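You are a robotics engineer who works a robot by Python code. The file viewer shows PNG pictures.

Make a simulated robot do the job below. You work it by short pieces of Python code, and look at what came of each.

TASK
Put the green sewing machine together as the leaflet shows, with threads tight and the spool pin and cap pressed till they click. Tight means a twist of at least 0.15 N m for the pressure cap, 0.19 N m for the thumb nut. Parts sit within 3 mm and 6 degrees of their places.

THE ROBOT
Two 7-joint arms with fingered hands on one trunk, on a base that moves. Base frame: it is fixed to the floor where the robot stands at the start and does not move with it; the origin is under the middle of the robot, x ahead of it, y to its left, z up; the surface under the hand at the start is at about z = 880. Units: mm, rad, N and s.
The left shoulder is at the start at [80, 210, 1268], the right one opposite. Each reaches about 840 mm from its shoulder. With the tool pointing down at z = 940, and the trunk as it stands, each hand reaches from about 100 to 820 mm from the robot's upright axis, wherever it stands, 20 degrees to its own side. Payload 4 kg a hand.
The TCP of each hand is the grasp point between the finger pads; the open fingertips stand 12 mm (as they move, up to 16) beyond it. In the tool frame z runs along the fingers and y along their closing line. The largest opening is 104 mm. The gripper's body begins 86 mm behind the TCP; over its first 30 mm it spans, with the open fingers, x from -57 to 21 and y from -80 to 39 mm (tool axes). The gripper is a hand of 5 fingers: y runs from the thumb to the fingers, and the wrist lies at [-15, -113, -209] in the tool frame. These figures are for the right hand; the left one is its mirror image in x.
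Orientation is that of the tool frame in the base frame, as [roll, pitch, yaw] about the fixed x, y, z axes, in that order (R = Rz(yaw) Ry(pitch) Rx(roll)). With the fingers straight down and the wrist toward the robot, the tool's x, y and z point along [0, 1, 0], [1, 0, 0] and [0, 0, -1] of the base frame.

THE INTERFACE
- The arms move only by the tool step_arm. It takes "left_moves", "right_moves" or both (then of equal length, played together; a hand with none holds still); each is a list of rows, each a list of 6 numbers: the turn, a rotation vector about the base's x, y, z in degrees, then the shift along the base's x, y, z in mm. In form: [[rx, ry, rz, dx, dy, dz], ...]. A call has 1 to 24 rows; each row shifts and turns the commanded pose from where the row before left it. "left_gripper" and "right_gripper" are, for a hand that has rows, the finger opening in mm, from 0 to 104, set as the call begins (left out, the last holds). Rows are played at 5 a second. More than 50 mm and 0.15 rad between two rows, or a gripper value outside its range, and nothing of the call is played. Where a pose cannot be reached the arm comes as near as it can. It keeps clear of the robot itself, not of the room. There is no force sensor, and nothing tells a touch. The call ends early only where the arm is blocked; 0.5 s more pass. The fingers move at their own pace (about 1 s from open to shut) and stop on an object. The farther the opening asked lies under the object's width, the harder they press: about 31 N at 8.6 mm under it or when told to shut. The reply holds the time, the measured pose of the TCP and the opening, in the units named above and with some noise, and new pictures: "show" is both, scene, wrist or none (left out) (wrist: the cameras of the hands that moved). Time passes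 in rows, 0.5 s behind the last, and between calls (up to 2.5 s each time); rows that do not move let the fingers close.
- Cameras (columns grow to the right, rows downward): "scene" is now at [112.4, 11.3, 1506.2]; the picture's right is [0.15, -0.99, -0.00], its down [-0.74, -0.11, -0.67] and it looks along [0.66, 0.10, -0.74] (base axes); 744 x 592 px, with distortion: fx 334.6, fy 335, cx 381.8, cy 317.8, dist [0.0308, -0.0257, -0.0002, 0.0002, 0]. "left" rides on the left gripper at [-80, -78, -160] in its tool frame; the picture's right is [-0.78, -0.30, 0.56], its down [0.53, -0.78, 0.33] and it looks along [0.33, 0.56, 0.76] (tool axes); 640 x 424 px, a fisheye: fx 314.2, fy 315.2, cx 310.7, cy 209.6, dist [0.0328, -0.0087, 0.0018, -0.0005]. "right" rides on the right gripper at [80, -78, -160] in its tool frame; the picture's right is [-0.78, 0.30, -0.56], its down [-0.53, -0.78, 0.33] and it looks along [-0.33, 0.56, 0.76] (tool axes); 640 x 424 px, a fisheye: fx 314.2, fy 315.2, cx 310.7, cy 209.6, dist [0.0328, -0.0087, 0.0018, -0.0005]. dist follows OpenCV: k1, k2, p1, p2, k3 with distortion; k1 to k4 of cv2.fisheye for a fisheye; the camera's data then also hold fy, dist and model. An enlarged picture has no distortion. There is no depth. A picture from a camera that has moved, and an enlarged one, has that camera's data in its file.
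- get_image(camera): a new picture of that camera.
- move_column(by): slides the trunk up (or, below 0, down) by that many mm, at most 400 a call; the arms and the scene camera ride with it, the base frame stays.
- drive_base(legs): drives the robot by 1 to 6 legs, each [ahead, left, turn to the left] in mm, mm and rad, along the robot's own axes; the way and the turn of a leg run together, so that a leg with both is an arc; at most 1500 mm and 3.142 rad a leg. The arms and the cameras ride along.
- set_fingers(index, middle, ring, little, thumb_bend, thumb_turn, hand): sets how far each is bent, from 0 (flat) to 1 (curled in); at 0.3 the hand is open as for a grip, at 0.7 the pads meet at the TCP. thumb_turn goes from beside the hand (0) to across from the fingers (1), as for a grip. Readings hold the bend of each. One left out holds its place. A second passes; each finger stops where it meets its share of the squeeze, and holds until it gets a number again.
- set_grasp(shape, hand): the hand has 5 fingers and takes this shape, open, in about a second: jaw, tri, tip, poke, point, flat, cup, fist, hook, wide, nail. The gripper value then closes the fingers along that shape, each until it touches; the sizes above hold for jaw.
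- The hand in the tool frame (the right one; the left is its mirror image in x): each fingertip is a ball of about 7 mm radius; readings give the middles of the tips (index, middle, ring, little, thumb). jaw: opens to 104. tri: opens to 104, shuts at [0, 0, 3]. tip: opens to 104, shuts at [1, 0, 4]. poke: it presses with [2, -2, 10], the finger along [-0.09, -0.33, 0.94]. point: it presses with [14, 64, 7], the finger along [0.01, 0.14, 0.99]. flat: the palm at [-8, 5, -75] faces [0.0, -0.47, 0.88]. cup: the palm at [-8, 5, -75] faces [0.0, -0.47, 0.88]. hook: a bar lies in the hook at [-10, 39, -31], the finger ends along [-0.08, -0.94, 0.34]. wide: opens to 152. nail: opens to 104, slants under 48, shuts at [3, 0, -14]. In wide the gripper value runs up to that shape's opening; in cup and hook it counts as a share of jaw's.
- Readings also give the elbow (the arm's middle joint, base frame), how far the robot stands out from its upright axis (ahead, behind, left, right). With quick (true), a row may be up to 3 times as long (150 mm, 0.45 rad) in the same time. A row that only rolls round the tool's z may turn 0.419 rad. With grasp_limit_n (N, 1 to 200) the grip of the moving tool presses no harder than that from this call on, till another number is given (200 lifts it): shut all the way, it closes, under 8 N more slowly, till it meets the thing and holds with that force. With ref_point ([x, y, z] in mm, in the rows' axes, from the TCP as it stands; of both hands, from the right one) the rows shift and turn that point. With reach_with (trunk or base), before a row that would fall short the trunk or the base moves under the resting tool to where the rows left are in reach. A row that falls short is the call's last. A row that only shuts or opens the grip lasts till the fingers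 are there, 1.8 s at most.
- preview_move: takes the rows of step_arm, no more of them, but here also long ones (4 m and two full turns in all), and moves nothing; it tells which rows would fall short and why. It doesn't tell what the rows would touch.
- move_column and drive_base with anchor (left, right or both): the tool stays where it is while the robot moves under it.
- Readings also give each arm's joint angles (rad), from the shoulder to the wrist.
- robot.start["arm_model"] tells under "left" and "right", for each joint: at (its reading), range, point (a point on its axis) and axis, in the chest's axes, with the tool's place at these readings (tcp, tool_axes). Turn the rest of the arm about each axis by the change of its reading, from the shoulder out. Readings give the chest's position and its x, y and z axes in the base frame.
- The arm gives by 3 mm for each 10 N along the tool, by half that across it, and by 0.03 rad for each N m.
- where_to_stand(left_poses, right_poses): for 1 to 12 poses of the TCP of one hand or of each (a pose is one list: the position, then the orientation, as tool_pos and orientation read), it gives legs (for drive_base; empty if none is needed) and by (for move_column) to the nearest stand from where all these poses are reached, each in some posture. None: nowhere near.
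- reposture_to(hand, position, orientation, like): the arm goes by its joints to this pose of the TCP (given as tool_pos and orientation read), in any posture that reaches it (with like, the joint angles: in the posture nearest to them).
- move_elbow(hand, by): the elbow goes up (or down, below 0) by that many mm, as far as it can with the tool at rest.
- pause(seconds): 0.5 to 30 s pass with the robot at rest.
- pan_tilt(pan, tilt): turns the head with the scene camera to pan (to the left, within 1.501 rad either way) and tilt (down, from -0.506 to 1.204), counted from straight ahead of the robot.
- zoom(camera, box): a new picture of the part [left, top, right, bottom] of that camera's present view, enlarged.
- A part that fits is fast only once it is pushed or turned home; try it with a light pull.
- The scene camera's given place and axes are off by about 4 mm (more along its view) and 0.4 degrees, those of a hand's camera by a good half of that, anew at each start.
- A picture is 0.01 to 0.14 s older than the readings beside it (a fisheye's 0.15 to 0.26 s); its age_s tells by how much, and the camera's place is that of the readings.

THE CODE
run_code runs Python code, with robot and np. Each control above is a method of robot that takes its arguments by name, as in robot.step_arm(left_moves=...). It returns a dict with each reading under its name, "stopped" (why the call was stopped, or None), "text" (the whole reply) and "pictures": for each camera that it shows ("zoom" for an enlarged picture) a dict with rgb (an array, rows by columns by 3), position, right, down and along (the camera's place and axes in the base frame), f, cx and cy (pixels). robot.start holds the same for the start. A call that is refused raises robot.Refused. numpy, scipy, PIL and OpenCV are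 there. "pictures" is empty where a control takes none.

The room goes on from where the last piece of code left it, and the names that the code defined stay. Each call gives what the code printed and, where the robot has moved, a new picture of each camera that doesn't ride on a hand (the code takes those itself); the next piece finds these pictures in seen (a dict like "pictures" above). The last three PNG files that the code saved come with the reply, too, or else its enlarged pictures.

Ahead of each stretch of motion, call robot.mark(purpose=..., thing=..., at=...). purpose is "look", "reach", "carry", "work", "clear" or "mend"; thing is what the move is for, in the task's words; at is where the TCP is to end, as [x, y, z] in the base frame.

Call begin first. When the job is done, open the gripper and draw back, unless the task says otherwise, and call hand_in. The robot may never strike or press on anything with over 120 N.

Request:
begin()

```text
The code runs in /workdir/runs/start0.
clock: 0.0
left_tool_pos: [395.1, 164.1, 1263.7]
left_orientation: [-3.141, 0.001, 1.571]
left_finger_gap: 103.8
left_shape: jaw
left_bend: [0.3, 0.3, 0.3, 0.3, 0.3, 0.97]
left_fingertips: [[-6.2, 57.0, 3.4], [11.0, 58.9, 4.6], [27.5, 59.6, 0.2], [42.7, 57.4, -19.4], [-0.1, -58.9, 1.7]]
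left_joint angles: [0.798, 1.763, -0.737, 2.011, 1.475, -2.014, 1.124]
left_elbow: [276.4, 433.2, 1312.8]
right_tool_pos: [452.6, -272.4, 1196.8]
right_orientation: [-3.139, 0.001, 1.572]
right_finger_gap: 103.7
right_shape: jaw
right_bend: [0.3, 0.3, 0.3, 0.3, 0.3, 0.97]
right_fingertips: [[6.2, 57.7, 2.4], [-11.3, 59.9, 4.3], [-28.0, 59.0, -0.5], [-42.8, 56.7, -20.0], [0.0, -59.5, 1.7]]
right_joint angles: [0.909, 1.278, -0.665, 1.958, 1.04, -2.014, 0.548]
right_elbow: [246.1, -441.4, 1165.1]
trunk travel left (down, up): [-643.0, 197.0]
robot x, y, heading: [0.4, 1.1, -0.003]
stands out: [528.0, 270.0, 505.0, 517.0]
chest position: [1.6, -0.4, 1268.7]
chest axes: [[1.0, 0.0, -0.0024], [0.0, 1.0, 0.0002], [0.0024, -0.0002, 1.0]]
head pan, tilt: [0.147, 0.838]
at 0 s; pictures: scene
```

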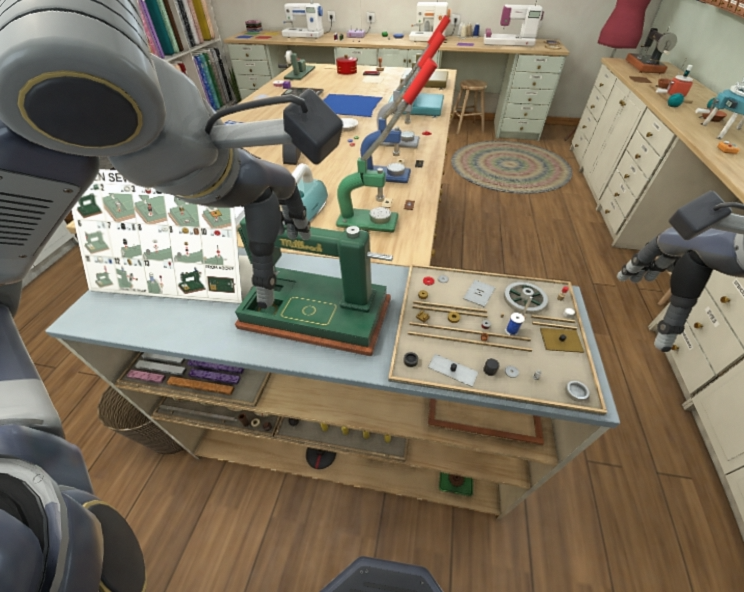

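```python
import numpy as np, cv2
from PIL import Image
print(robot.start.keys())
print(robot.start['arm_model'])
def save(p,name):
    Image.fromarray(p['rgb']).save(name)
r=robot.zoom(camera='scene',box=[70,160,250,310]); save(r['pictures']['zoom'],'a.png'); print(r['text']); print({k:(v if k!='rgb' else v.shape) for k,v in r['pictures']['zoom'].items()})
r=robot.zoom(camera='scene',box=[380,250,620,430]); save(r['pictures']['zoom'],'b.png')
r=robot.zoom(camera='scene',box=[220,200,410,370]); save(r['pictures']['zoom'],'c.png')
```

```text
dict_keys(['stopped', 'text', 'clock', 'left_tool_pos', 'left_orientation', 'left_finger_gap', 'left_shape', 'left_bend', 'left_fingertips', 'left_joint angles', 'left_elbow', 'right_tool_pos', 'right_orientation', 'right_finger_gap', 'right_shape', 'right_bend', 'right_fingertips', 'right_joint angles', 'right_elbow', 'trunk travel left (down, up)', 'robot x, y, heading', 'stands out', 'chest position', 'chest axes', 'head pan, tilt', 'pictures', 'arm_model'])
{'left': {'at': [0.79709, 1.76331, -0.73635, 2.0101, 1.47463, -2.01324, 1.12417], 'range': [[-1.8675, 1.8675], [-1.15192, 2.16421], [-2.56563, 2.56563], [0.03491, 2.56563], [-2.86234, 2.86234], [-2.00713, 2.00713], [-3.00197, 3.00197]], 'point': [[76.8, 210.3, 70.2], [77.0, 210.3, 0.2], [138.6, 273.5, 17.6], [275.0, 432.3, 43.5], [264.3, 346.2, 89.2], [275.0, 180.0, 207.0], [317.3, 180.0, 151.2]], 'axis': [[-0.0024, 0.0002, 1.0], [0.7154, -0.6987, 0.0019], [-0.6854, -0.7022, -0.1928], [0.6214, -0.4259, -0.6577], [-0.0522, 0.815, -0.5771], [-0.7185, -0.432, -0.5451], [-0.6045, 0.0, 0.7966]], 'slides': [False, False, False, False, False, False, False], 'tcp': [389.2, 165.0, -1.9], 'tool_axes': [[0.0, 1.0, -0.0001], [1.0, 0.0, 0.0033], [0.0033, -0.0001, -1.0]]}, 'right': {'at':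 [0.90879, 1.27758, -0.66532, 1.95878, 1.04039, -2.01359, 0.54821], 'range': [[-1.8675, 1.8675], [-1.15192, 2.16421], [-2.56563, 2.56563], [0.03491, 2.56563], [-2.86234, 2.86234], [-2.00713, 2.00713], [-3.00197, 3.00197]], 'point': [[76.8, -209.7, 70.3], [77.0, -209.7, 0.3], [130.0, -277.7, -25.5], [241.2, -440.3, -101.0], [259.7, -382.6, -23.9], [332.2, -286.5, 140.8], [374.5, -286.5, 85.0]], 'axis': [[0.0024, -0.0002, -1.0], [-0.7888, -0.6147, -0.0018], [0.5891, -0.7552, -0.2875], [-0.5123, -0.6242, 0.5899], [0.3556, 0.471, 0.8073], [0.4152, -0.8535, 0.315], [0.6042, -0.0002, -0.7968]], 'slides': [False, False, False, False, False, False, False], 'tcp': [446.3, -271.6, -68.1], 'tool_axes': [[0.0001, 1.0, -0.0002], [1.0, -0.0001, 0.003], [0.003, -0.0002, -1.0]]}}
3.95 times; it has an f, cx and cy of its own
{'position': array([ 112.4,   11.3, 1506.2]), 'right': array([ 1.460e-01, -9.893e-01, -6.000e-04]), 'down': array([-0.7367, -0.1083, -0.6675]), 'along': array([ 0.6602,  0.0979, -0.7447]), 'f': 1322.2, 'cx': 1244.6, 'cy': 620.5, 'age_s': 0.047, 'rgb': (590, 744, 3)}
at 0 s; pictures: a.png, b.png, c.png
```

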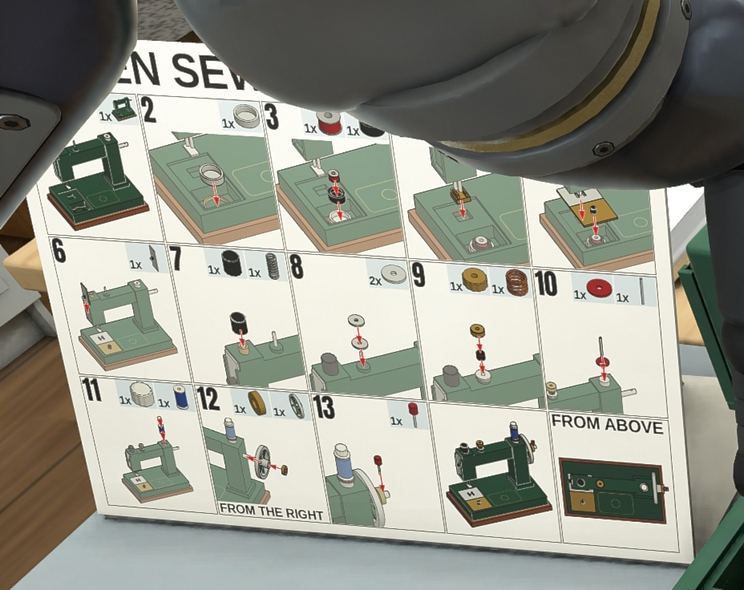

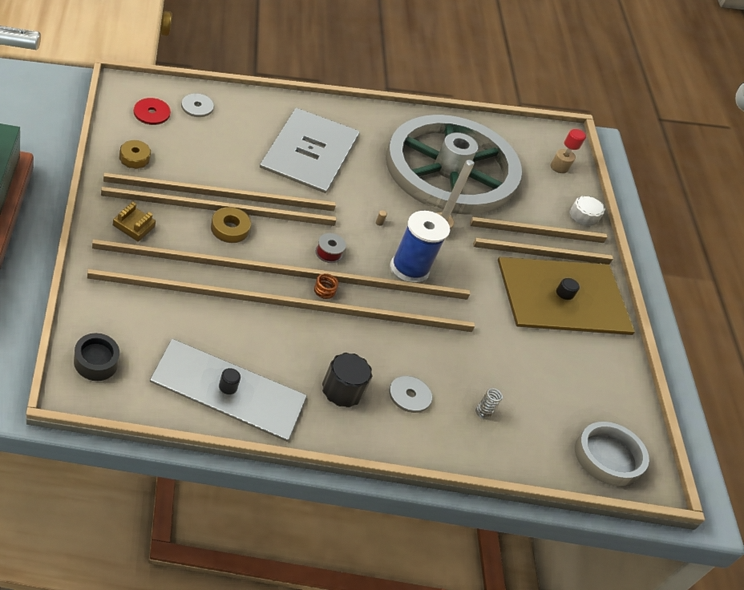

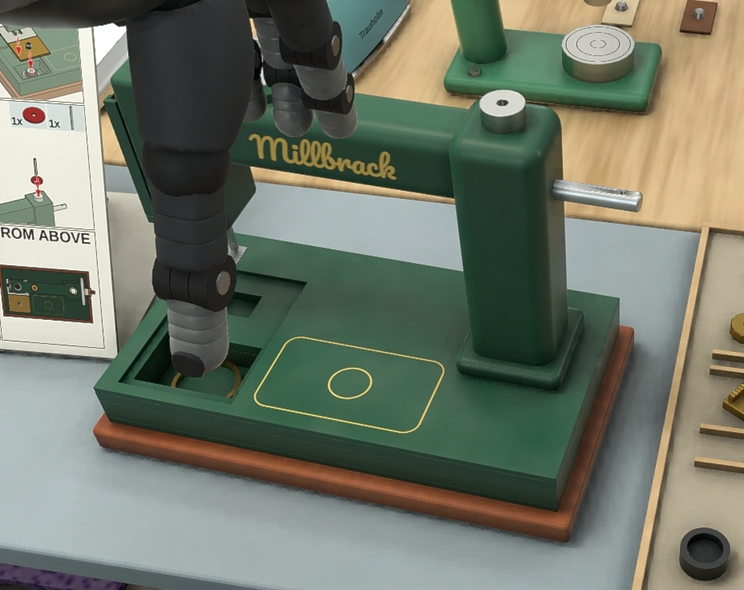

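```python
r=robot.get_image(camera='left'); save(r['pictures']['left'],'a.png'); print({k:(v if k!='rgb' else v.shape) for k,v in r['pictures']['left'].items()})
r=robot.get_image(camera='right'); save(r['pictures']['right'],'b.png'); print(r['text'])
```

```text
{'position': array([ 317.8,   83.8, 1425.5]), 'right': array([-0.2971, -0.7756, -0.5569]), 'down': array([-0.7778,  0.5349, -0.33  ]), 'along': array([ 0.5538,  0.3352, -0.7622]), 'f': 314.2, 'cx': 310.7, 'cy': 209.6, 'fy': 315.2, 'dist': array([ 0.0328, -0.0087,  0.0018, -0.0005]), 'model': 'fisheye', 'age_s': 0.185, 'rgb': (424, 640, 3)}
taken
at 0 s; pictures: a.png, b.png
```

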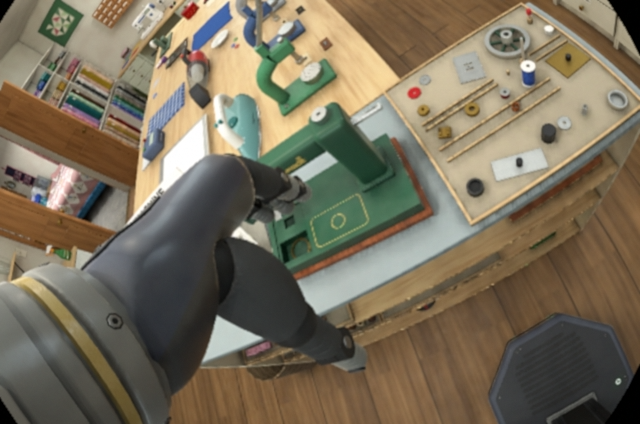

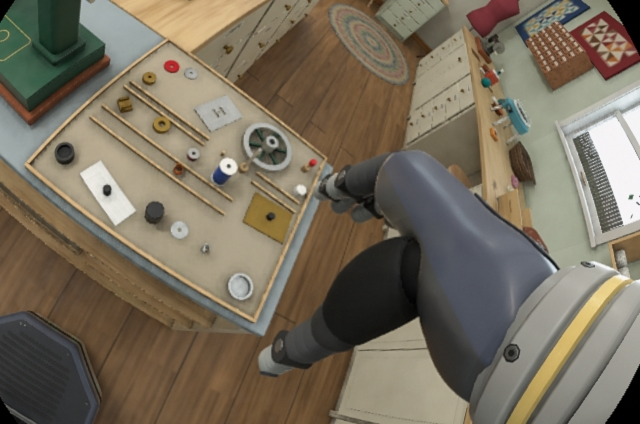

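```python
def zs(box,name,cam='scene'):
    r=robot.zoom(camera=cam,box=box); p=r['pictures']['zoom']; save(p,name); return p
z1=zs([75,215,185,300],'a.png')
z2=zs([145,215,255,305],'b.png')
z3=zs([75,170,195,240],'c.png')
print(z1['f'])
```

```text
2267.7
at 0 s; pictures: a.png, b.png, c.png
```

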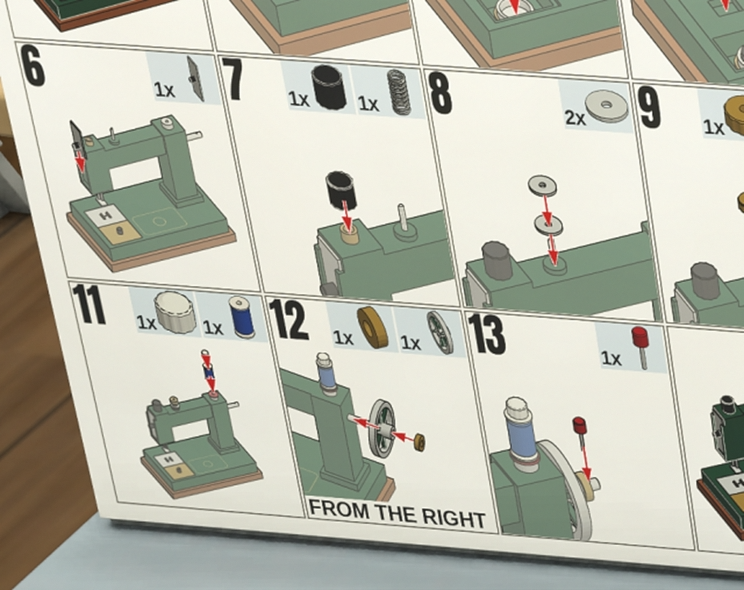

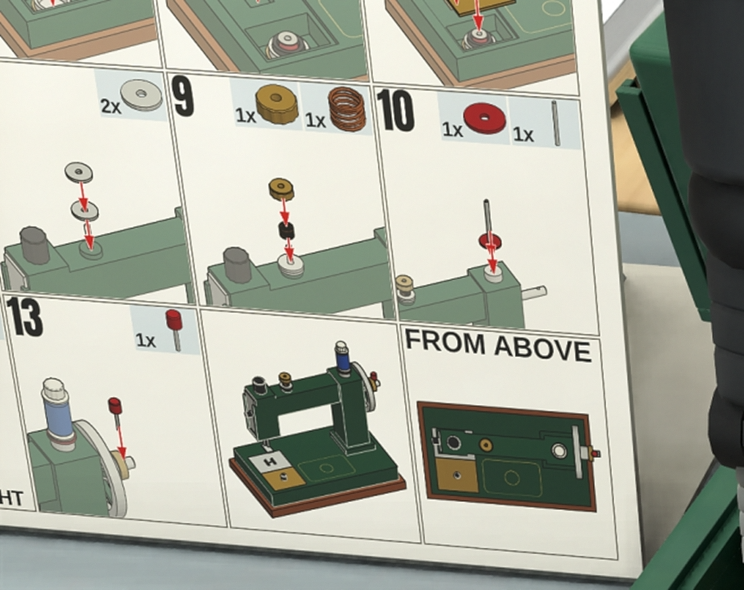

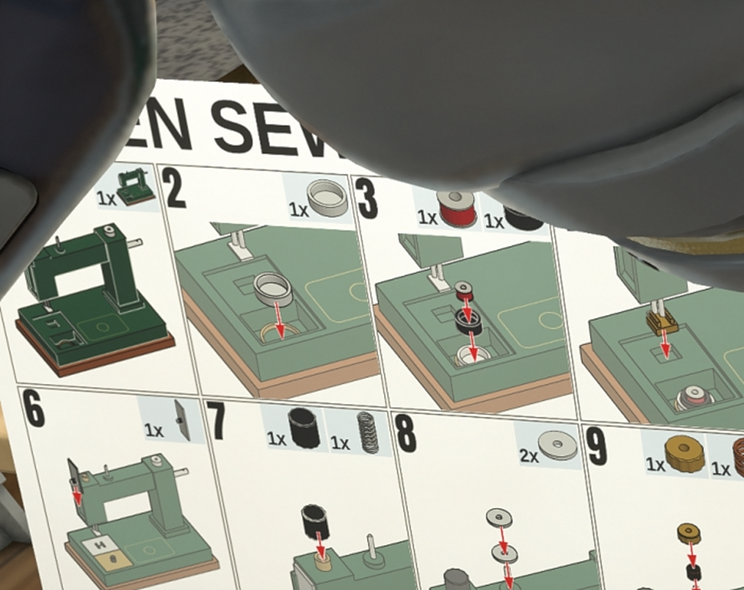

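```python
from scipy.spatial.transform import Rotation as Rot
import pickle, json
def camR(p): return np.array([p['right'],p['down'],p['along']]).T
def ray(p,u,v):
    fx=p['f']; fy=p.get('fy',fx)
    K=np.array([[fx,0,p['cx']],[0,fy,p['cy']],[0,0,1.]])
    pt=np.array([[[u,v]]],float)
    if p.get('model')=='fisheye':
        x=cv2.fisheye.undistortPoints(pt,K,np.array(p['dist'],float).reshape(4,1))[0,0]
    elif 'dist' in p and p['dist'] is not None:
        x=cv2.undistortPoints(pt,K,np.array(p['dist'],float))[0,0]
    else:
        x=np.array([(u-p['cx'])/fx,(v-p['cy'])/fy])
    d=camR(p)@np.array([x[0],x[1],1.]); return np.array(p['position'],float),d/np.linalg.norm(d)
def onz(p,u,v,z):
    o,d=ray(p,u,v); return o+d*(z-o[2])/d[2]
def proj(p,P):
    P=np.atleast_2d(np.array(P,float)); X=(P-p['position'])@camR(p)
    fx=p['f']; fy=p.get('fy',fx)
    K=np.array([[fx,0,p['cx']],[0,fy,p['cy']],[0,0,1.]])
    if p.get('model')=='fisheye':
        return cv2.fisheye.projectPoints(X.reshape(-1,1,3),np.zeros(3),np.zeros(3),K,np.array(p['dist'],float).reshape(4,1))[0].reshape(-1,2)
    if 'dist' in p and p['dist'] is not None:
        return cv2.projectPoints(X,np.zeros(3),np.zeros(3),K,np.array(p['dist'],float))[0].reshape(-1,2)
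    return np.c_[X[:,0]/X[:,2]*fx+p['cx'],X[:,1]/X[:,2]*fy+p['cy']]
def tri(obs):
    A=np.zeros((3,3));b=np.zeros(3);rs=[]
    for p,u,v in obs:
        o,d=ray(p,u,v);M=np.eye(3)-np.outer(d,d);A+=M;b+=M@o;rs.append((o,d))
    X=np.linalg.solve(A,b)
    return X,[round(float(np.linalg.norm(np.cross(X-o,d))),2) for o,d in rs]
np.set_printoptions(precision=2,suppress=True,linewidth=150)
S0=robot.start['pictures']['scene']
print({k:(v if k!='rgb' else v.shape) for k,v in S0.items()})
for n,(u,v) in dict(tbl_fl=(46,331),tbl_fr=(618,421),tbl_br=(588,285),tray_fl=(389,378),tray_fr=(605,411),tray_bl=(410,265),tray_br=(571,281),base_fl=(236,328),base_fr=(371,355),base_br=(390,298),leaf_l=(89,291),leaf_r=(241,303)).items():
    print(n,onz(S0,u,v,880))
ZT0=zs([380,250,620,430],'a.png')
ZR0=zs([20,30,350,340],'b.png','right')
ZL0=zs([380,0,640,230],'c.png','left')
```

```text
{'position': array([ 112.4,   11.3, 1506.2]), 'right': array([ 0.15, -0.99, -0.  ]), 'down': array([-0.74, -0.11, -0.67]), 'along': array([ 0.66,  0.1 , -0.74]), 'f': 334.6, 'cx': 381.8, 'cy': 317.8, 'fy': 335.0, 'dist': array([ 0.03, -0.03, -0.  ,  0.  ,  0.  ]), 'model': 'radial', 'age_s': 0.047, 'rgb': (592, 744, 3)}
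tbl_fl [506.85 890.8  880.  ]
tbl_fr [ 467.01 -402.42  880.  ]
tbl_br [ 868.02 -445.4   880.  ]
tray_fl [497.05  52.73 880.  ]
tray_fr [ 485.44 -383.48  880.  ]
tray_bl [884.29  42.3  880.  ]
tray_br [ 878.39 -403.58  880.  ]
base_fl [582.87 440.16 880.  ]
base_fr [551.17 101.39 880.  ]
base_br [740.41  82.38 880.  ]
leaf_l [648.46 885.63 880.  ]
leaf_r [665.3  464.13 880.  ]
at 0 s; pictures: a.png, b.png, c.png
```

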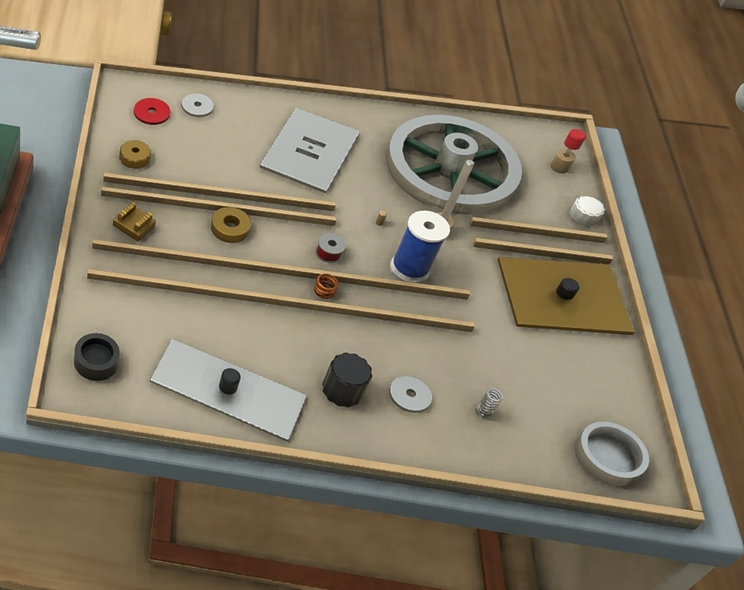

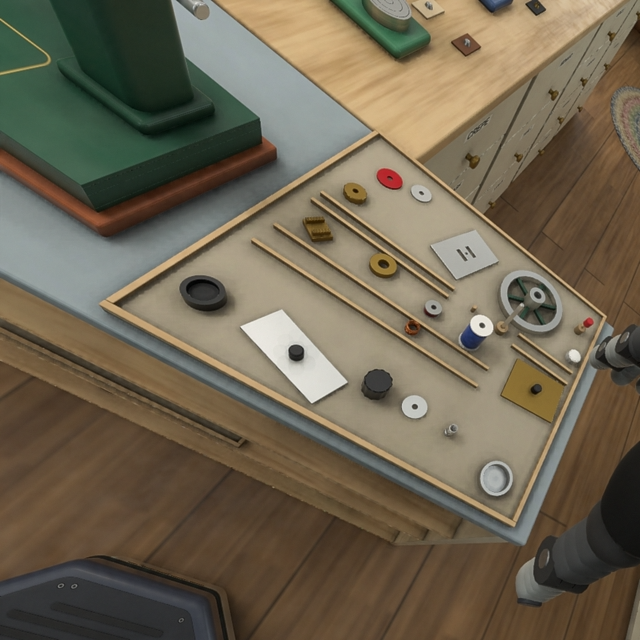

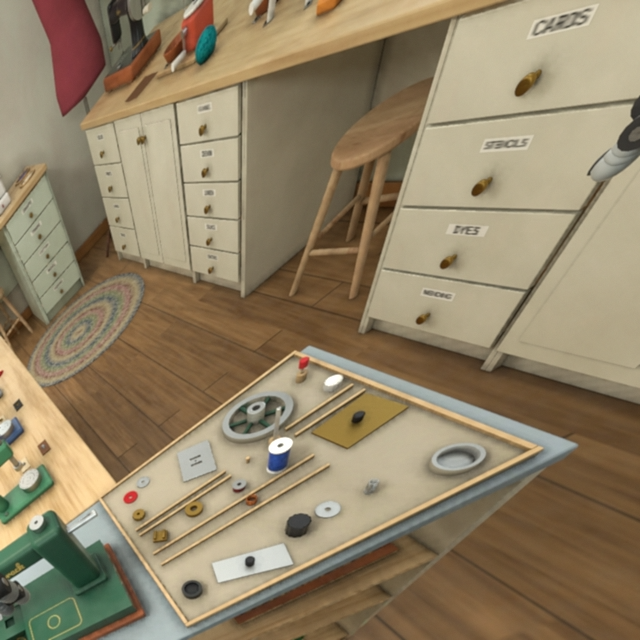

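```python
ZA=zs([395,262,515,357],'a.png')
ZB=zs([480,268,600,363],'b.png')
ZC=zs([395,325,515,420],'c.png')
ZD=zs([480,330,600,425],'d.png')
ZD=zs([480,330,600,425],'d0.png')
import os
os.utime('a.png');os.utime('b.png');os.utime('c.png')
save(ZA,'a.png');save(ZB,'b.png');save(ZC,'c.png')
```

```text
at 0 s; pictures: a.png, b.png, c.png
```

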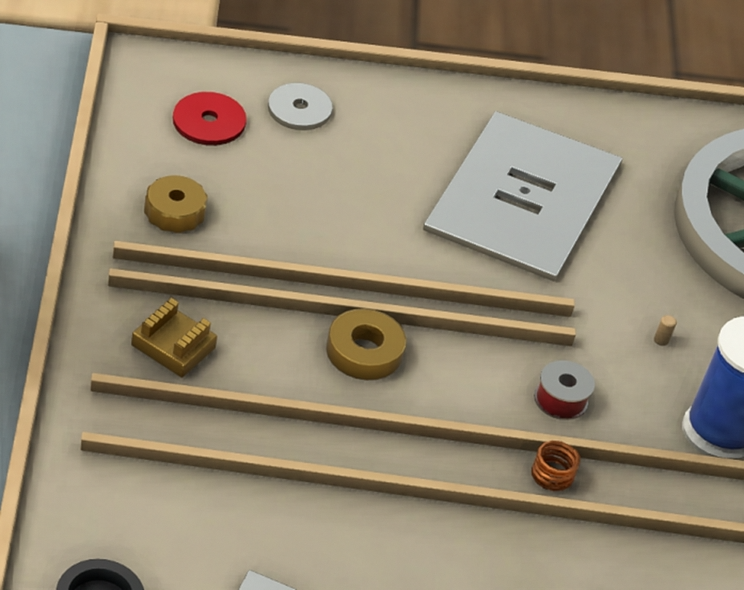

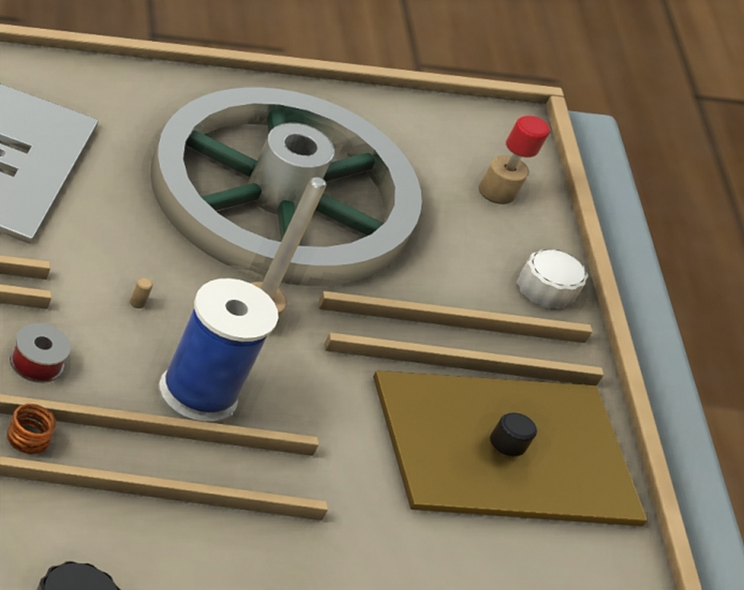

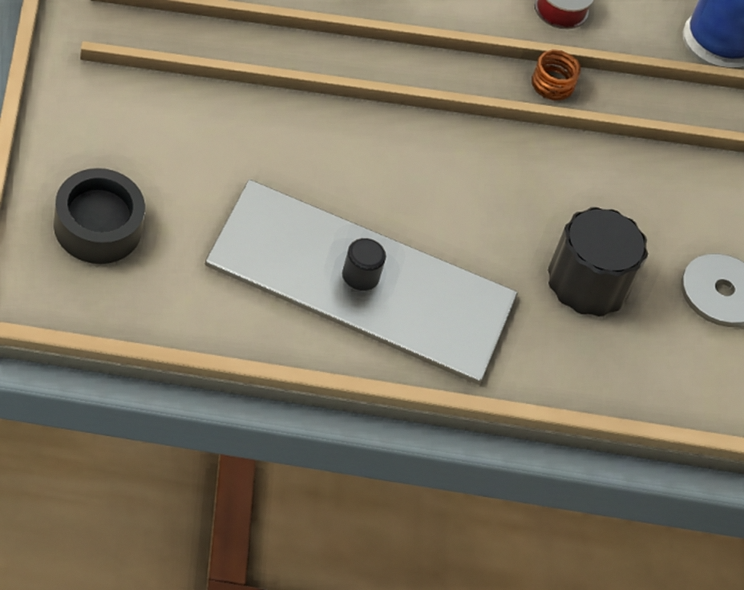

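```python
L0=robot.get_image(camera='left')['pictures']['left']; R0=robot.get_image(camera='right')['pictures']['right']
print('base corner',tri([(S0,425,567),(R0,30,312)]),tri([(S0,365,557),(L0,555,314)]), tri([(S0,425,567),(L0,612,325)]))
for n,a,b in [('red',(ZA,209,116),(ZR0,389,178)),('disc1',(ZA,300,103),(ZR0,420,192)),('nut',(ZA,176,195),(ZR0,356,190)),('collar',(ZA,367,335),(ZR0,384,261)),('bobbin',(ZA,567,380),(ZR0,434,305)),('np',(ZA,525,190),(ZR0,464,254)),('spool',(ZB,236,307),(ZR0,482,325)),('wheel',(ZB,301,145),(ZR0,538,294)),('disc2',(ZC,725,287),(ZR0,414,406)),('pcap',(ZC,605,239),(ZR0,378,380)),('case',(ZC,100,200),(ZR0,200,288)),('fpknob',(ZC,366,252),(ZR0,296,350)),('fpc',(ZC,206,263),(ZR0,240,327)),('fpc2',(ZC,481,378),(ZR0,311,403)),('redpin',(ZB,532,127),(ZR0,589,321)),('pin',(ZB,318,183),(ZR0,523,304))]:
    print(n,*tri([a,b]))
save(ZD,'a.png')
ZM0=zs([300,210,420,305],'b.png')
ZM1=zs([225,255,345,350],'c.png')
```

```text
base corner (array([252.8 , -38.14, 623.61]), [51.75, 51.75]) (array([238.07,  20.28, 754.6 ]), [56.34, 56.34]) (array([199.58, -66.7 , 827.01]), [22.21, 22.21])
red [798.17 -14.29 901.94] [0.5, 0.5]
disc1 [808.9  -52.64 905.1 ] [0.37, 0.37]
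nut [743.78  -3.02 905.87] [0.2, 0.2]
collar [676.55 -81.03 906.86] [1.25, 1.25]
bobbin [ 662.08 -155.93  908.95] [1.11, 1.11]
np [ 761.77 -145.55  909.66] [1.24, 1.24]
spool [ 651.75 -214.95  948.59] [0.0, 0.0]
wheel [ 764.74 -259.05  928.79] [0.5, 0.5]
disc2 [ 538.38 -202.96  902.2 ] [0.69, 0.69]
pcap [ 536.54 -157.87  923.73] [0.42, 0.42]
case [533.59  10.48 915.39] [0.24, 0.24]
fpknob [526.4  -80.57 913.7 ] [0.1, 0.1]
fpc [525.   -28.11 897.96] [0.35, 0.35]
fpc2 [ 490.46 -119.93  901.83] [0.33, 0.33]
redpin [ 766.26 -340.97  947.39] [0.29, 0.29]
pin [ 696.45 -242.04  971.99] [0.63, 0.63]
at 0 s; pictures: a.png, b.png, c.png
```

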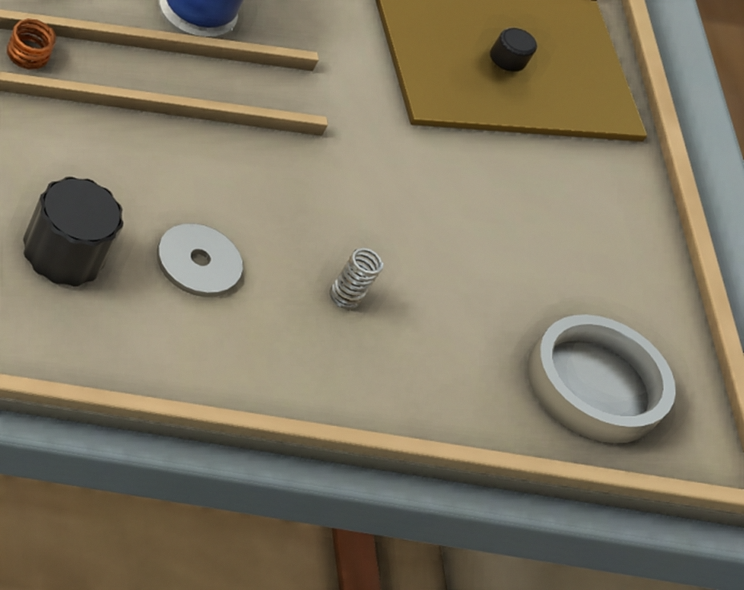

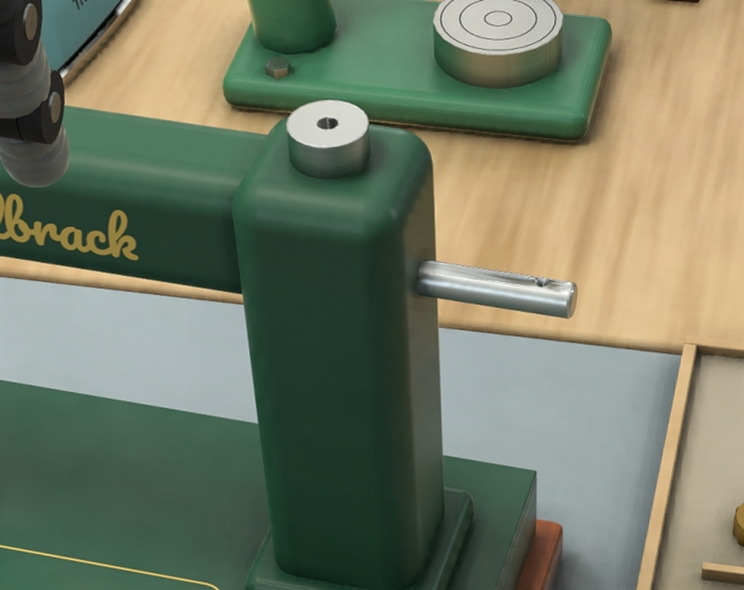

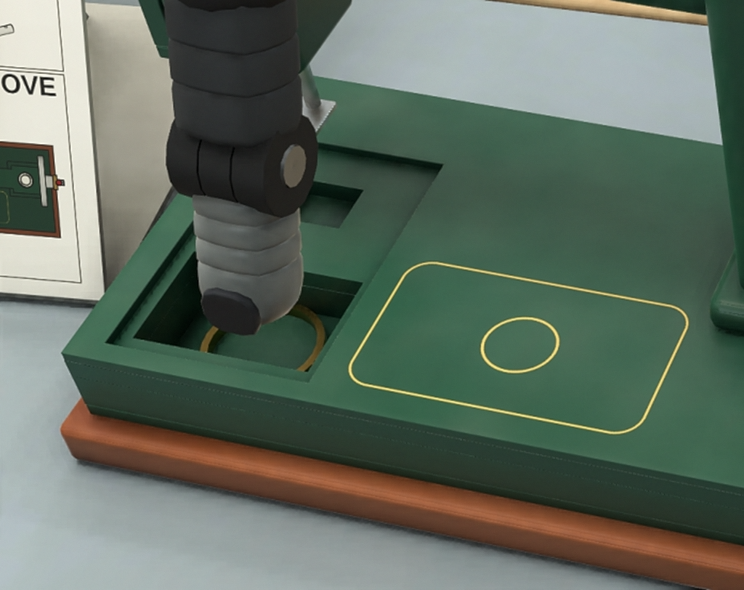

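```python
from scipy.optimize import least_squares
AM=robot.start['arm_model']
def fk(h,q):
    m=AM[h]; R=np.eye(3); t=np.zeros(3); pts=[]
    for i in range(7):
        a=np.array(m['axis'][i]); a=a/np.linalg.norm(a); p=np.array(m['point'][i])
        pts.append(R@p+t)
        Ri=Rot.from_rotvec(a*(q[i]-m['at'][i])).as_matrix()
        t=R@(p-Ri@p)+t; R=R@Ri
    return R@np.array(m['tcp'])+t, R@np.array(m['tool_axes']).T, np.array(pts)
def ik(h,P,R,chest,q0=None,yaw=0,w=0.02):
    m=AM[h]; lo=np.array(m['range'])[:,0]+0.01; hi=np.array(m['range'])[:,1]-0.01
    Rc=Rot.from_euler('z',yaw).as_matrix()
    Pc=Rc.T@(np.array(P)-chest); Rr=Rc.T@R
    if q0 is None: q0=np.array(m['at'])
    q0=np.clip(q0,lo+1e-3,hi-1e-3)
    def f(q):
        p,r,_=fk(h,q)
        return np.r_[(p-Pc),Rot.from_matrix(r@Rr.T).as_rotvec()*300,(q-q0)*w]
    s=least_squares(f,q0,bounds=(lo,hi),max_nfev=60)
    return s.x,np.linalg.norm(s.fun[:6])
RD=np.array([[0,1,0],[1,0,0],[0,0,-1.]]).T
def Rz(d): return Rot.from_euler('z',d,degrees=True).as_matrix()
def Rx(d): return Rot.from_euler('x',d,degrees=True).as_matrix()
def Ry(d): return Rot.from_euler('y',d,degrees=True).as_matrix()
ST=dict(robot.start)
def upd(r):
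    for k,v in r.items():
        if k not in('pictures',): ST[k]=v
    if r.get('stopped'): print('STOPPED:',r['stopped'])
    return r
def pos(h): return np.array(ST[h+'_tool_pos'],float)
def ori(h): return Rot.from_euler('xyz',ST[h+'_orientation']).as_matrix()
for z in (200,250,300): print(onz(S0,365,557,z),onz(S0,425,567,z),onz(R0,30,312,z),onz(R0,80,348,z),onz(L0,555,314,z),onz(L0,612,325,z))
print(robot.preview_move(left_moves=[[0,0,0,0,370,-130]])['text'])
print(robot.preview_move(left_moves=[[0,0,0,-20,370,-170]]))
```

```text
[253.35  87.03 200.  ] [ 255.61 -103.21  200.  ] [250.11  95.67 200.  ] [ 239.93 -109.97  200.  ] [252.74 -96.45 200.  ] [ 100.   -263.34  200.  ]
[247.95  84.13 250.  ] [250.13 -98.83 250.  ] [255.51  83.27 250.  ] [ 245.78 -113.49  250.  ] [255.39 -89.1  250.  ] [ 108.89 -249.17  250.  ]
[242.56  81.23 300.  ] [244.65 -94.45 300.  ] [260.92  70.86 300.  ] [ 251.62 -117.    300.  ] [258.05 -81.74 300.  ] [ 117.77 -235.01  300.  ]
every row is in reach
left fingertips at the last pose, as now bent (base frame): [[452.0, 529.0, 1131.0], [453.0, 546.0, 1130.0], [454.0, 563.0, 1134.0], [451.0, 578.0, 1153.0], [335.0, 535.0, 1132.0]]
{'stopped': None, 'text': 'every row is in reach\nleft fingertips at the last pose, as now bent (base frame): [[432.0, 529.0, 1091.0], [433.0, 546.0, 1090.0], [434.0, 563.0, 1094.0], [431.0, 578.0, 1113.0], [315.0, 535.0, 1092.0]]', 'every row is in reach': '', 'left fingertips at the last pose, as now bent (base frame)': [[432.0, 529.0, 1091.0], [433.0, 546.0, 1090.0], [434.0, 563.0, 1094.0], [431.0, 578.0, 1113.0], [315.0, 535.0, 1092.0]], 'pictures': {}}
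at 0 s; pictures: scene
```

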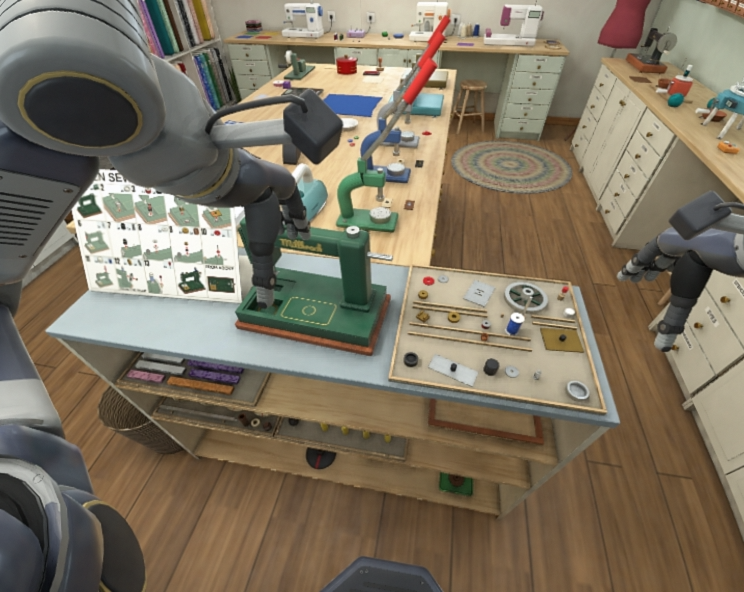

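```python
CMD={h:[pos(h),ori(h)] for h in('left','right')}
def sync(h): CMD[h]=[pos(h),ori(h)]
def rows_to(P0,R0,wps,v=40,w=7.0,ease=True):
    # wps: list of (P,R[,v]); straight legs
    rows=[];P=np.array(P0,float);R=R0
    for wp in wps:
        P1=np.array(wp[0],float) if wp[0] is not None else P; R1=wp[1] if len(wp)>1 and wp[1] is not None else R
        vv=wp[2] if len(wp)>2 else v
        d=P1-P; rv=np.degrees(Rot.from_matrix(R1@R.T).as_rotvec())
        n=max(1,int(np.ceil(max(np.linalg.norm(d)/vv,np.linalg.norm(rv)/w)-1e-6)))
        for i in range(n): rows.append(list(rv/n)+list(d/n))
        P,R=P1,R1
    return rows,P,R
def play(h,rows,grip=None,**kw):
    r=None
    for i in range(0,len(rows),24):
        a={h+'_moves':[[float(x) for x in row] for row in rows[i:i+24]]}
        if grip is not None and i==0: a[h+'_gripper']=float(grip)
        r=upd(robot.step_arm(**a,**kw))
        if r['stopped']:
            print(r['text'][:600]); sync(h); return r
        for row in rows[i:i+24]:
            CMD[h]=[CMD[h][0]+np.array(row[3:]),Rot.from_rotvec(np.radians(row[:3])).as_matrix()@CMD[h][1]]
    return r
def stat(h):
    e=np.degrees(Rot.from_matrix(ori(h)@CMD[h][1].T).as_rotvec())
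    print(h,'t',ST['clock'],'pos',pos(h),'dev',pos(h)-CMD[h][0],'rot dev',e,'gap',ST[h+'_finger_gap'])
def go(h,wps,grip=None,v=40,w=7.0,quiet=False,**kw):
    rows,P,R=rows_to(*CMD[h],wps,v,w)
    r=play(h,rows,grip,**kw)
    if not quiet: stat(h)
    return r
def prev(h,wps):
    rows=[];P,R=CMD[h]
    for wp in wps:
        P1=np.array(wp[0],float) if wp[0] is not None else P; R1=wp[1] if len(wp)>1 and wp[1] is not None else R
        rows.append([float(x) for x in list(np.degrees(Rot.from_matrix(R1@R.T).as_rotvec()))+list(P1-P)]);P,R=P1,R1
    print(robot.preview_move(**{h+'_moves':rows})['text'])
def img(cam): return robot.get_image(camera=cam)['pictures'][cam]
robot.mark(purpose='look',thing='leaflet and sewing machine',at=[380,540,1060])
r=go('left',[([380,540,1060],RD)])
print(r['text'])
S1=img('scene')
Z=zs([70,150,250,310],'a.png'); ZM2=zs([215,200,405,370],'b.png'); L1=img('left'); save(L1,'c.png')
```

```text
left t 3.3 pos [ 377.9  541.7 1060.5] dev [-2.1  1.7  0.5] rot dev [-0.06  0.03  0.01] gap 103.8
clock: 3.3
left_tool_pos: [377.9, 541.7, 1060.5]
left_orientation: [-3.141, 0.001, 1.571]
left_finger_gap: 103.8
left_shape: jaw
left_bend: [0.3, 0.3, 0.3, 0.3, 0.3, 0.97]
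left_fingertips: [[-6.2, 57.0, 3.4], [11.0, 58.9, 4.6], [27.5, 59.6, 0.2], [42.7, 57.4, -19.4], [-0.1, -58.9, 1.7]]
left_joint angles: [1.669, 1.009, -0.883, 1.588, 1.185, -1.564, -0.408]
left_elbow: [38.9, 455.1, 1098.6]
right_tool_pos: [450.0, -271.2, 1197.2]
right_orientation: [-3.138, 0.001, 1.572]
right_finger_gap: 103.7
right_shape: jaw
right_bend: [0.3, 0.3, 0.3, 0.3, 0.3, 0.97]
right_fingertips: [[6.2, 57.7, 2.4], [-11.3, 59.9, 4.3], [-28.0, 59.0, -0.5], [-42.8, 56.7, -20.0], [0.0, -59.5, 1.7]]
right_joint angles: [0.908, 1.278, -0.665, 1.955, 1.04, -2.014, 0.548]
right_elbow: [244.6, -439.4, 1165.1]
left joints allow a turn about the tool's z of: [2.094, -2.967]
trunk travel left (down, up): [-643.0, 197.0]
robot x, y, heading: [0.4, 1.1, -0.003]
stands out: [528.0, 270.0, 605.0, 516.0]
chest position: [1.8, 0.9, 1266.5]
chest axes: [[1.0, 0.0, -0.0019], [0.0, 1.0, -0.0006], [0.0019, 0.0006, 1.0]]
head pan, tilt: [0.147, 0.838]
at 3 s; pictures: scene, a.png, b.png, c.png
```

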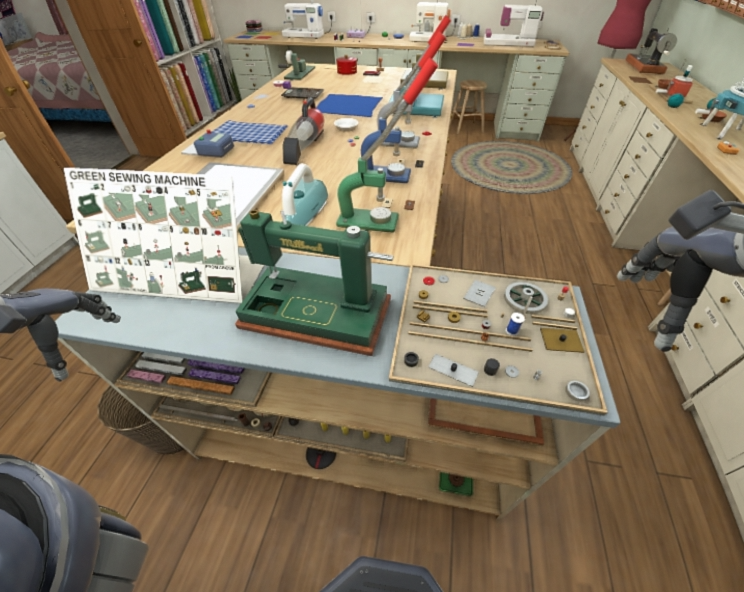

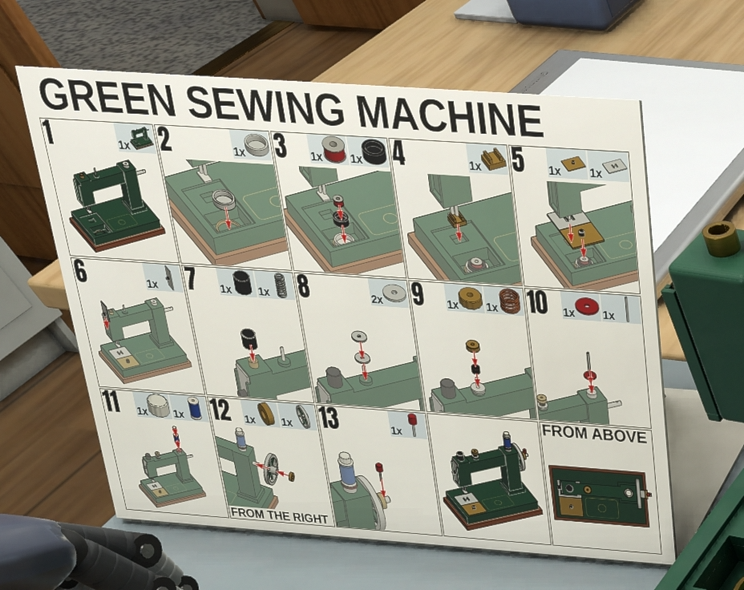

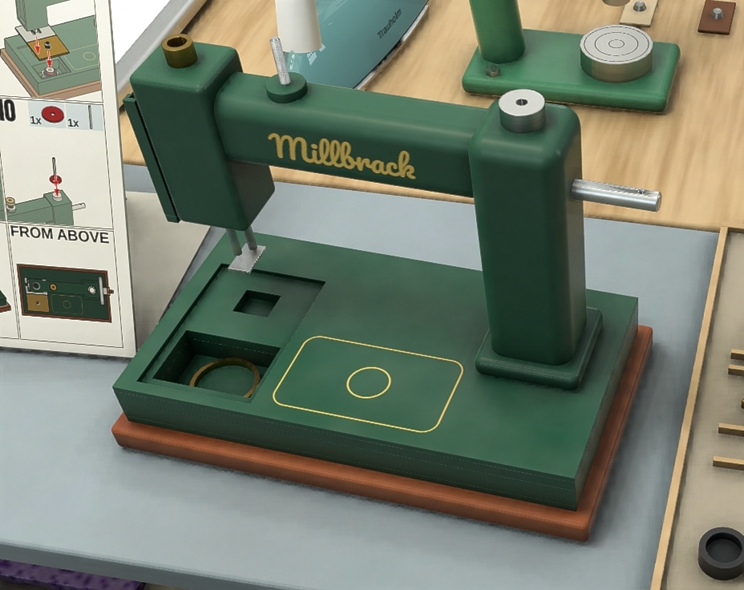

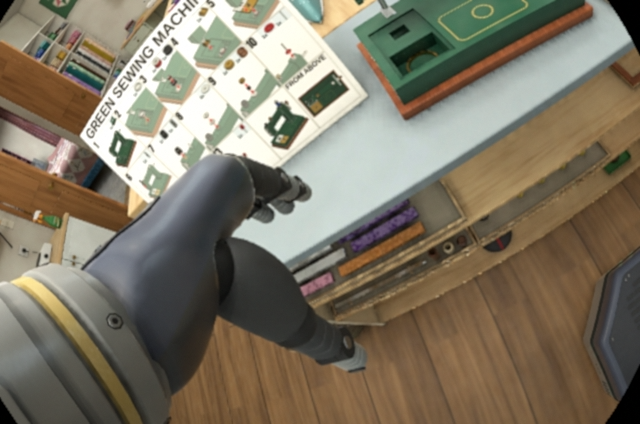

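```python
Z=zs([125,175,240,245],'a.png')
ZM3=zs([222,205,332,293],'b.png')
ZM4=zs([225,255,335,343],'c.png')
ZM5=zs([300,210,410,298],'d.png')
ZM6=zs([300,275,410,363],'d.png')
save(Z,'a.png');save(ZM3,'b.png');save(ZM4,'c.png')
```

```text
at 3 s; pictures: a.png, b.png, c.png
```

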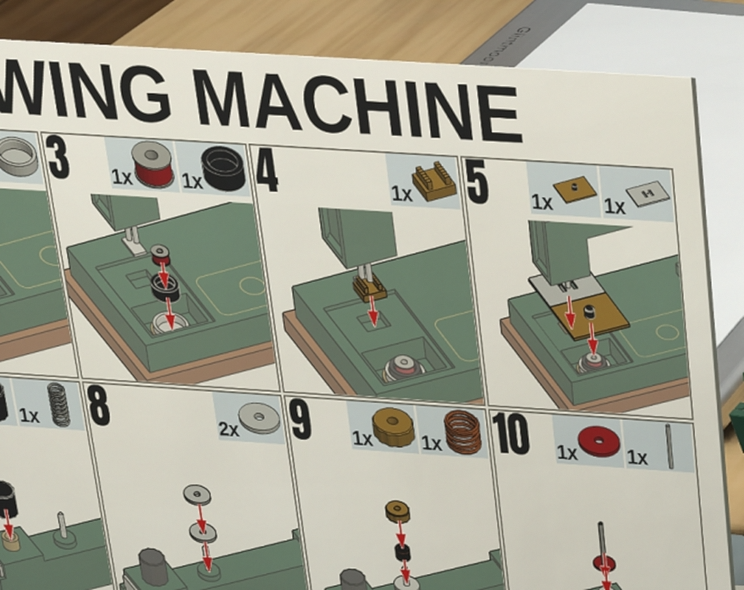

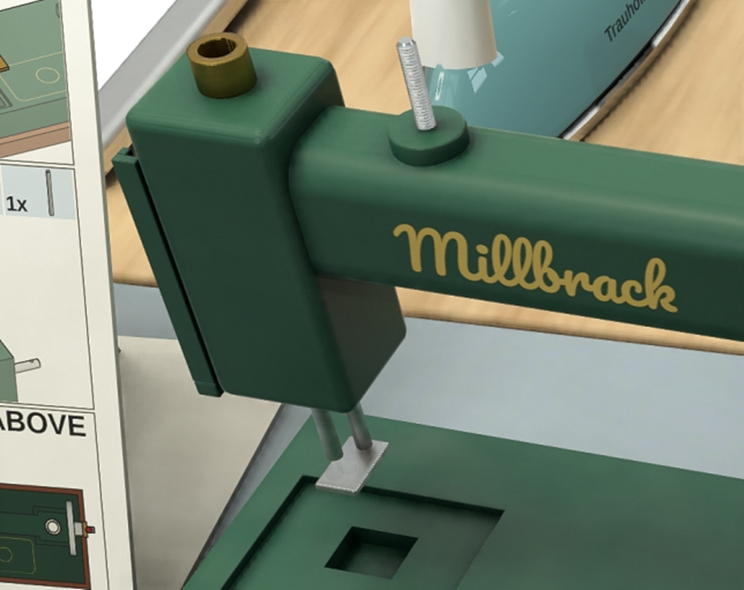

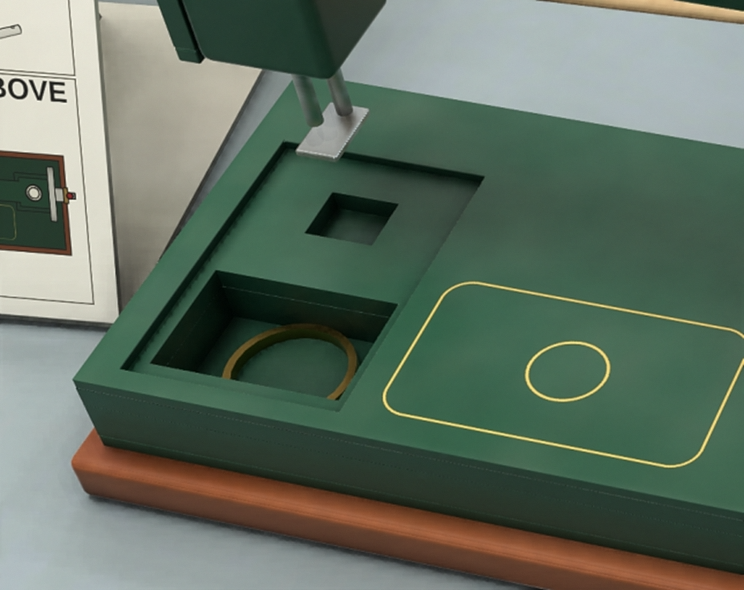

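```python
ZL1=zs([340,0,470,125],'a.png','left')
Z=zs([150,0,290,110],'b.png','left')
Z=zs([250,50,360,160],'c.png','left')
```

```text
at 3 s; pictures: a.png, b.png, c.png
```

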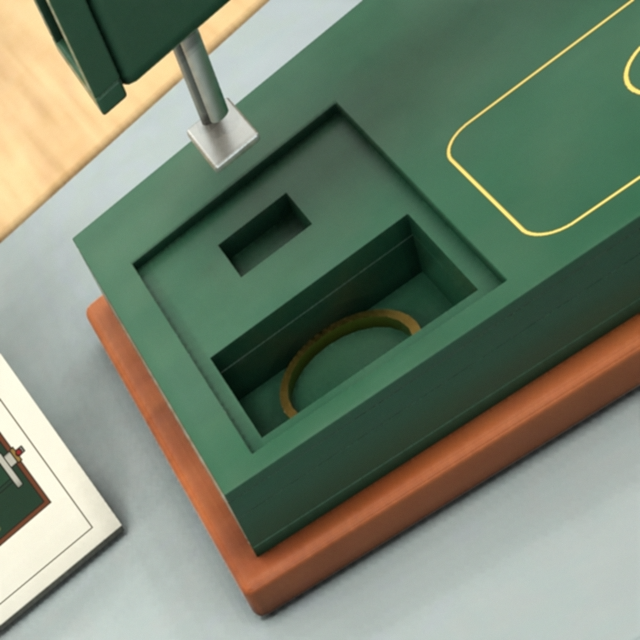

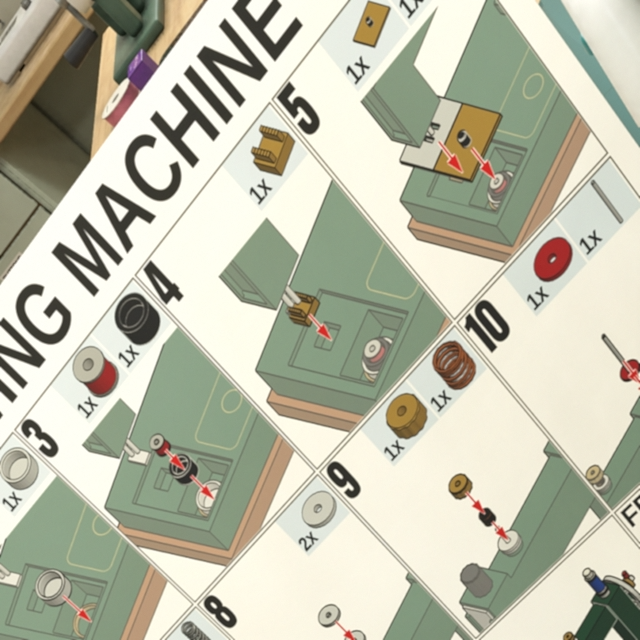

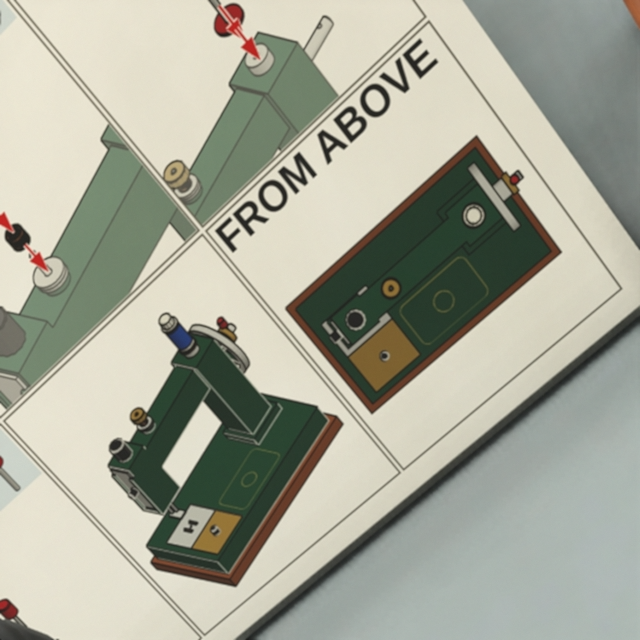

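```python
pairs=dict(bedFL=((74,380),(227,494)),bedBL=((292,81),(74,238)),recFL=((120,369),(253,452)),recFR=((339,411),(507,279)),recBR=((485,177),(336,102)),recBL=((282,141),(133,263)),
pkFL=((305,233),(241,276)),pkFR=((373,245),(311,224)),pkBR=((398,204),(286,193)),pkBL=((331,193),(219,245)),wBL=((217,270),(212,358)),wBR=((398,304),(408,214)),wFL=((151,363),(263,436)),wFR=((334,400),(476,290)),
footFL=((296,152),(215,168)),footFR=((338,158),(259,135)),footBL=((327,103),(187,131)),bedFLlow=((103,444),(258,555)),wbotBR=((383,330),(421,270)))
M={}
for n,(a,b) in pairs.items():
    X,e=tri([(ZM4,*a),(ZL1,*b)]); M[n]=X; print(n,X,e)
print(tri([(ZM3,347,410),(ZM3,347,410),(ZL1,200,20)]))
print('headFLbottom',tri([(ZM3,226,390),(ZL1,128,80)]), 'railbot',tri([(ZM3,199,394),(ZL1,104,111)]))
```

```text
bedFL [583.43 422.46 938.8 ] [0.71, 0.71]
bedBL [745.65 406.2  940.95] [0.13, 0.13]
recFL [590.47 408.73 939.35] [0.51, 0.51]
recFR [583.25 327.37 938.66] [0.6, 0.6]
recBR [704.39 315.14 938.47] [0.93, 0.93]
recBL [710.87 396.79 939.75] [1.31, 1.31]
pkFL [669.45 373.37 934.46] [0.79, 0.79]
pkFR [667.71 346.84 933.64] [0.85, 0.85]
pkBR [689.34 344.7  934.34] [1.04, 1.04]
pkBL [690.89 371.2  934.96] [1.02, 1.02]
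wBL [645.99 397.81 934.16] [1.1, 1.1]
wBR [639.21 327.18 934.13] [0.89, 0.89]
wFL [598.62 402.49 934.56] [0.67, 0.67]
wFR [590.94 332.89 935.12] [0.51, 0.51]
footFL [671.69 367.63 972.79] [0.72, 0.72]
footFR [671.3  352.05 971.81] [1.09, 1.09]
footBL [697.1  365.21 974.05] [1.09, 1.09]
bedFLlow [583.16 422.74 905.98] [0.54, 0.54]
wbotBR [630.98 332.16 923.55] [4.28, 4.28]
(array([ 681.34,  352.17, 1004.35]), [1.48, 1.48, 2.96])
headFLbottom (array([ 663.04,  383.09, 1020.92]), [1.07, 1.07]) railbot (array([ 661.81,  392.7 , 1019.39]), [0.79, 0.79])
at 3 s; pictures: none, as the robot has not moved
```

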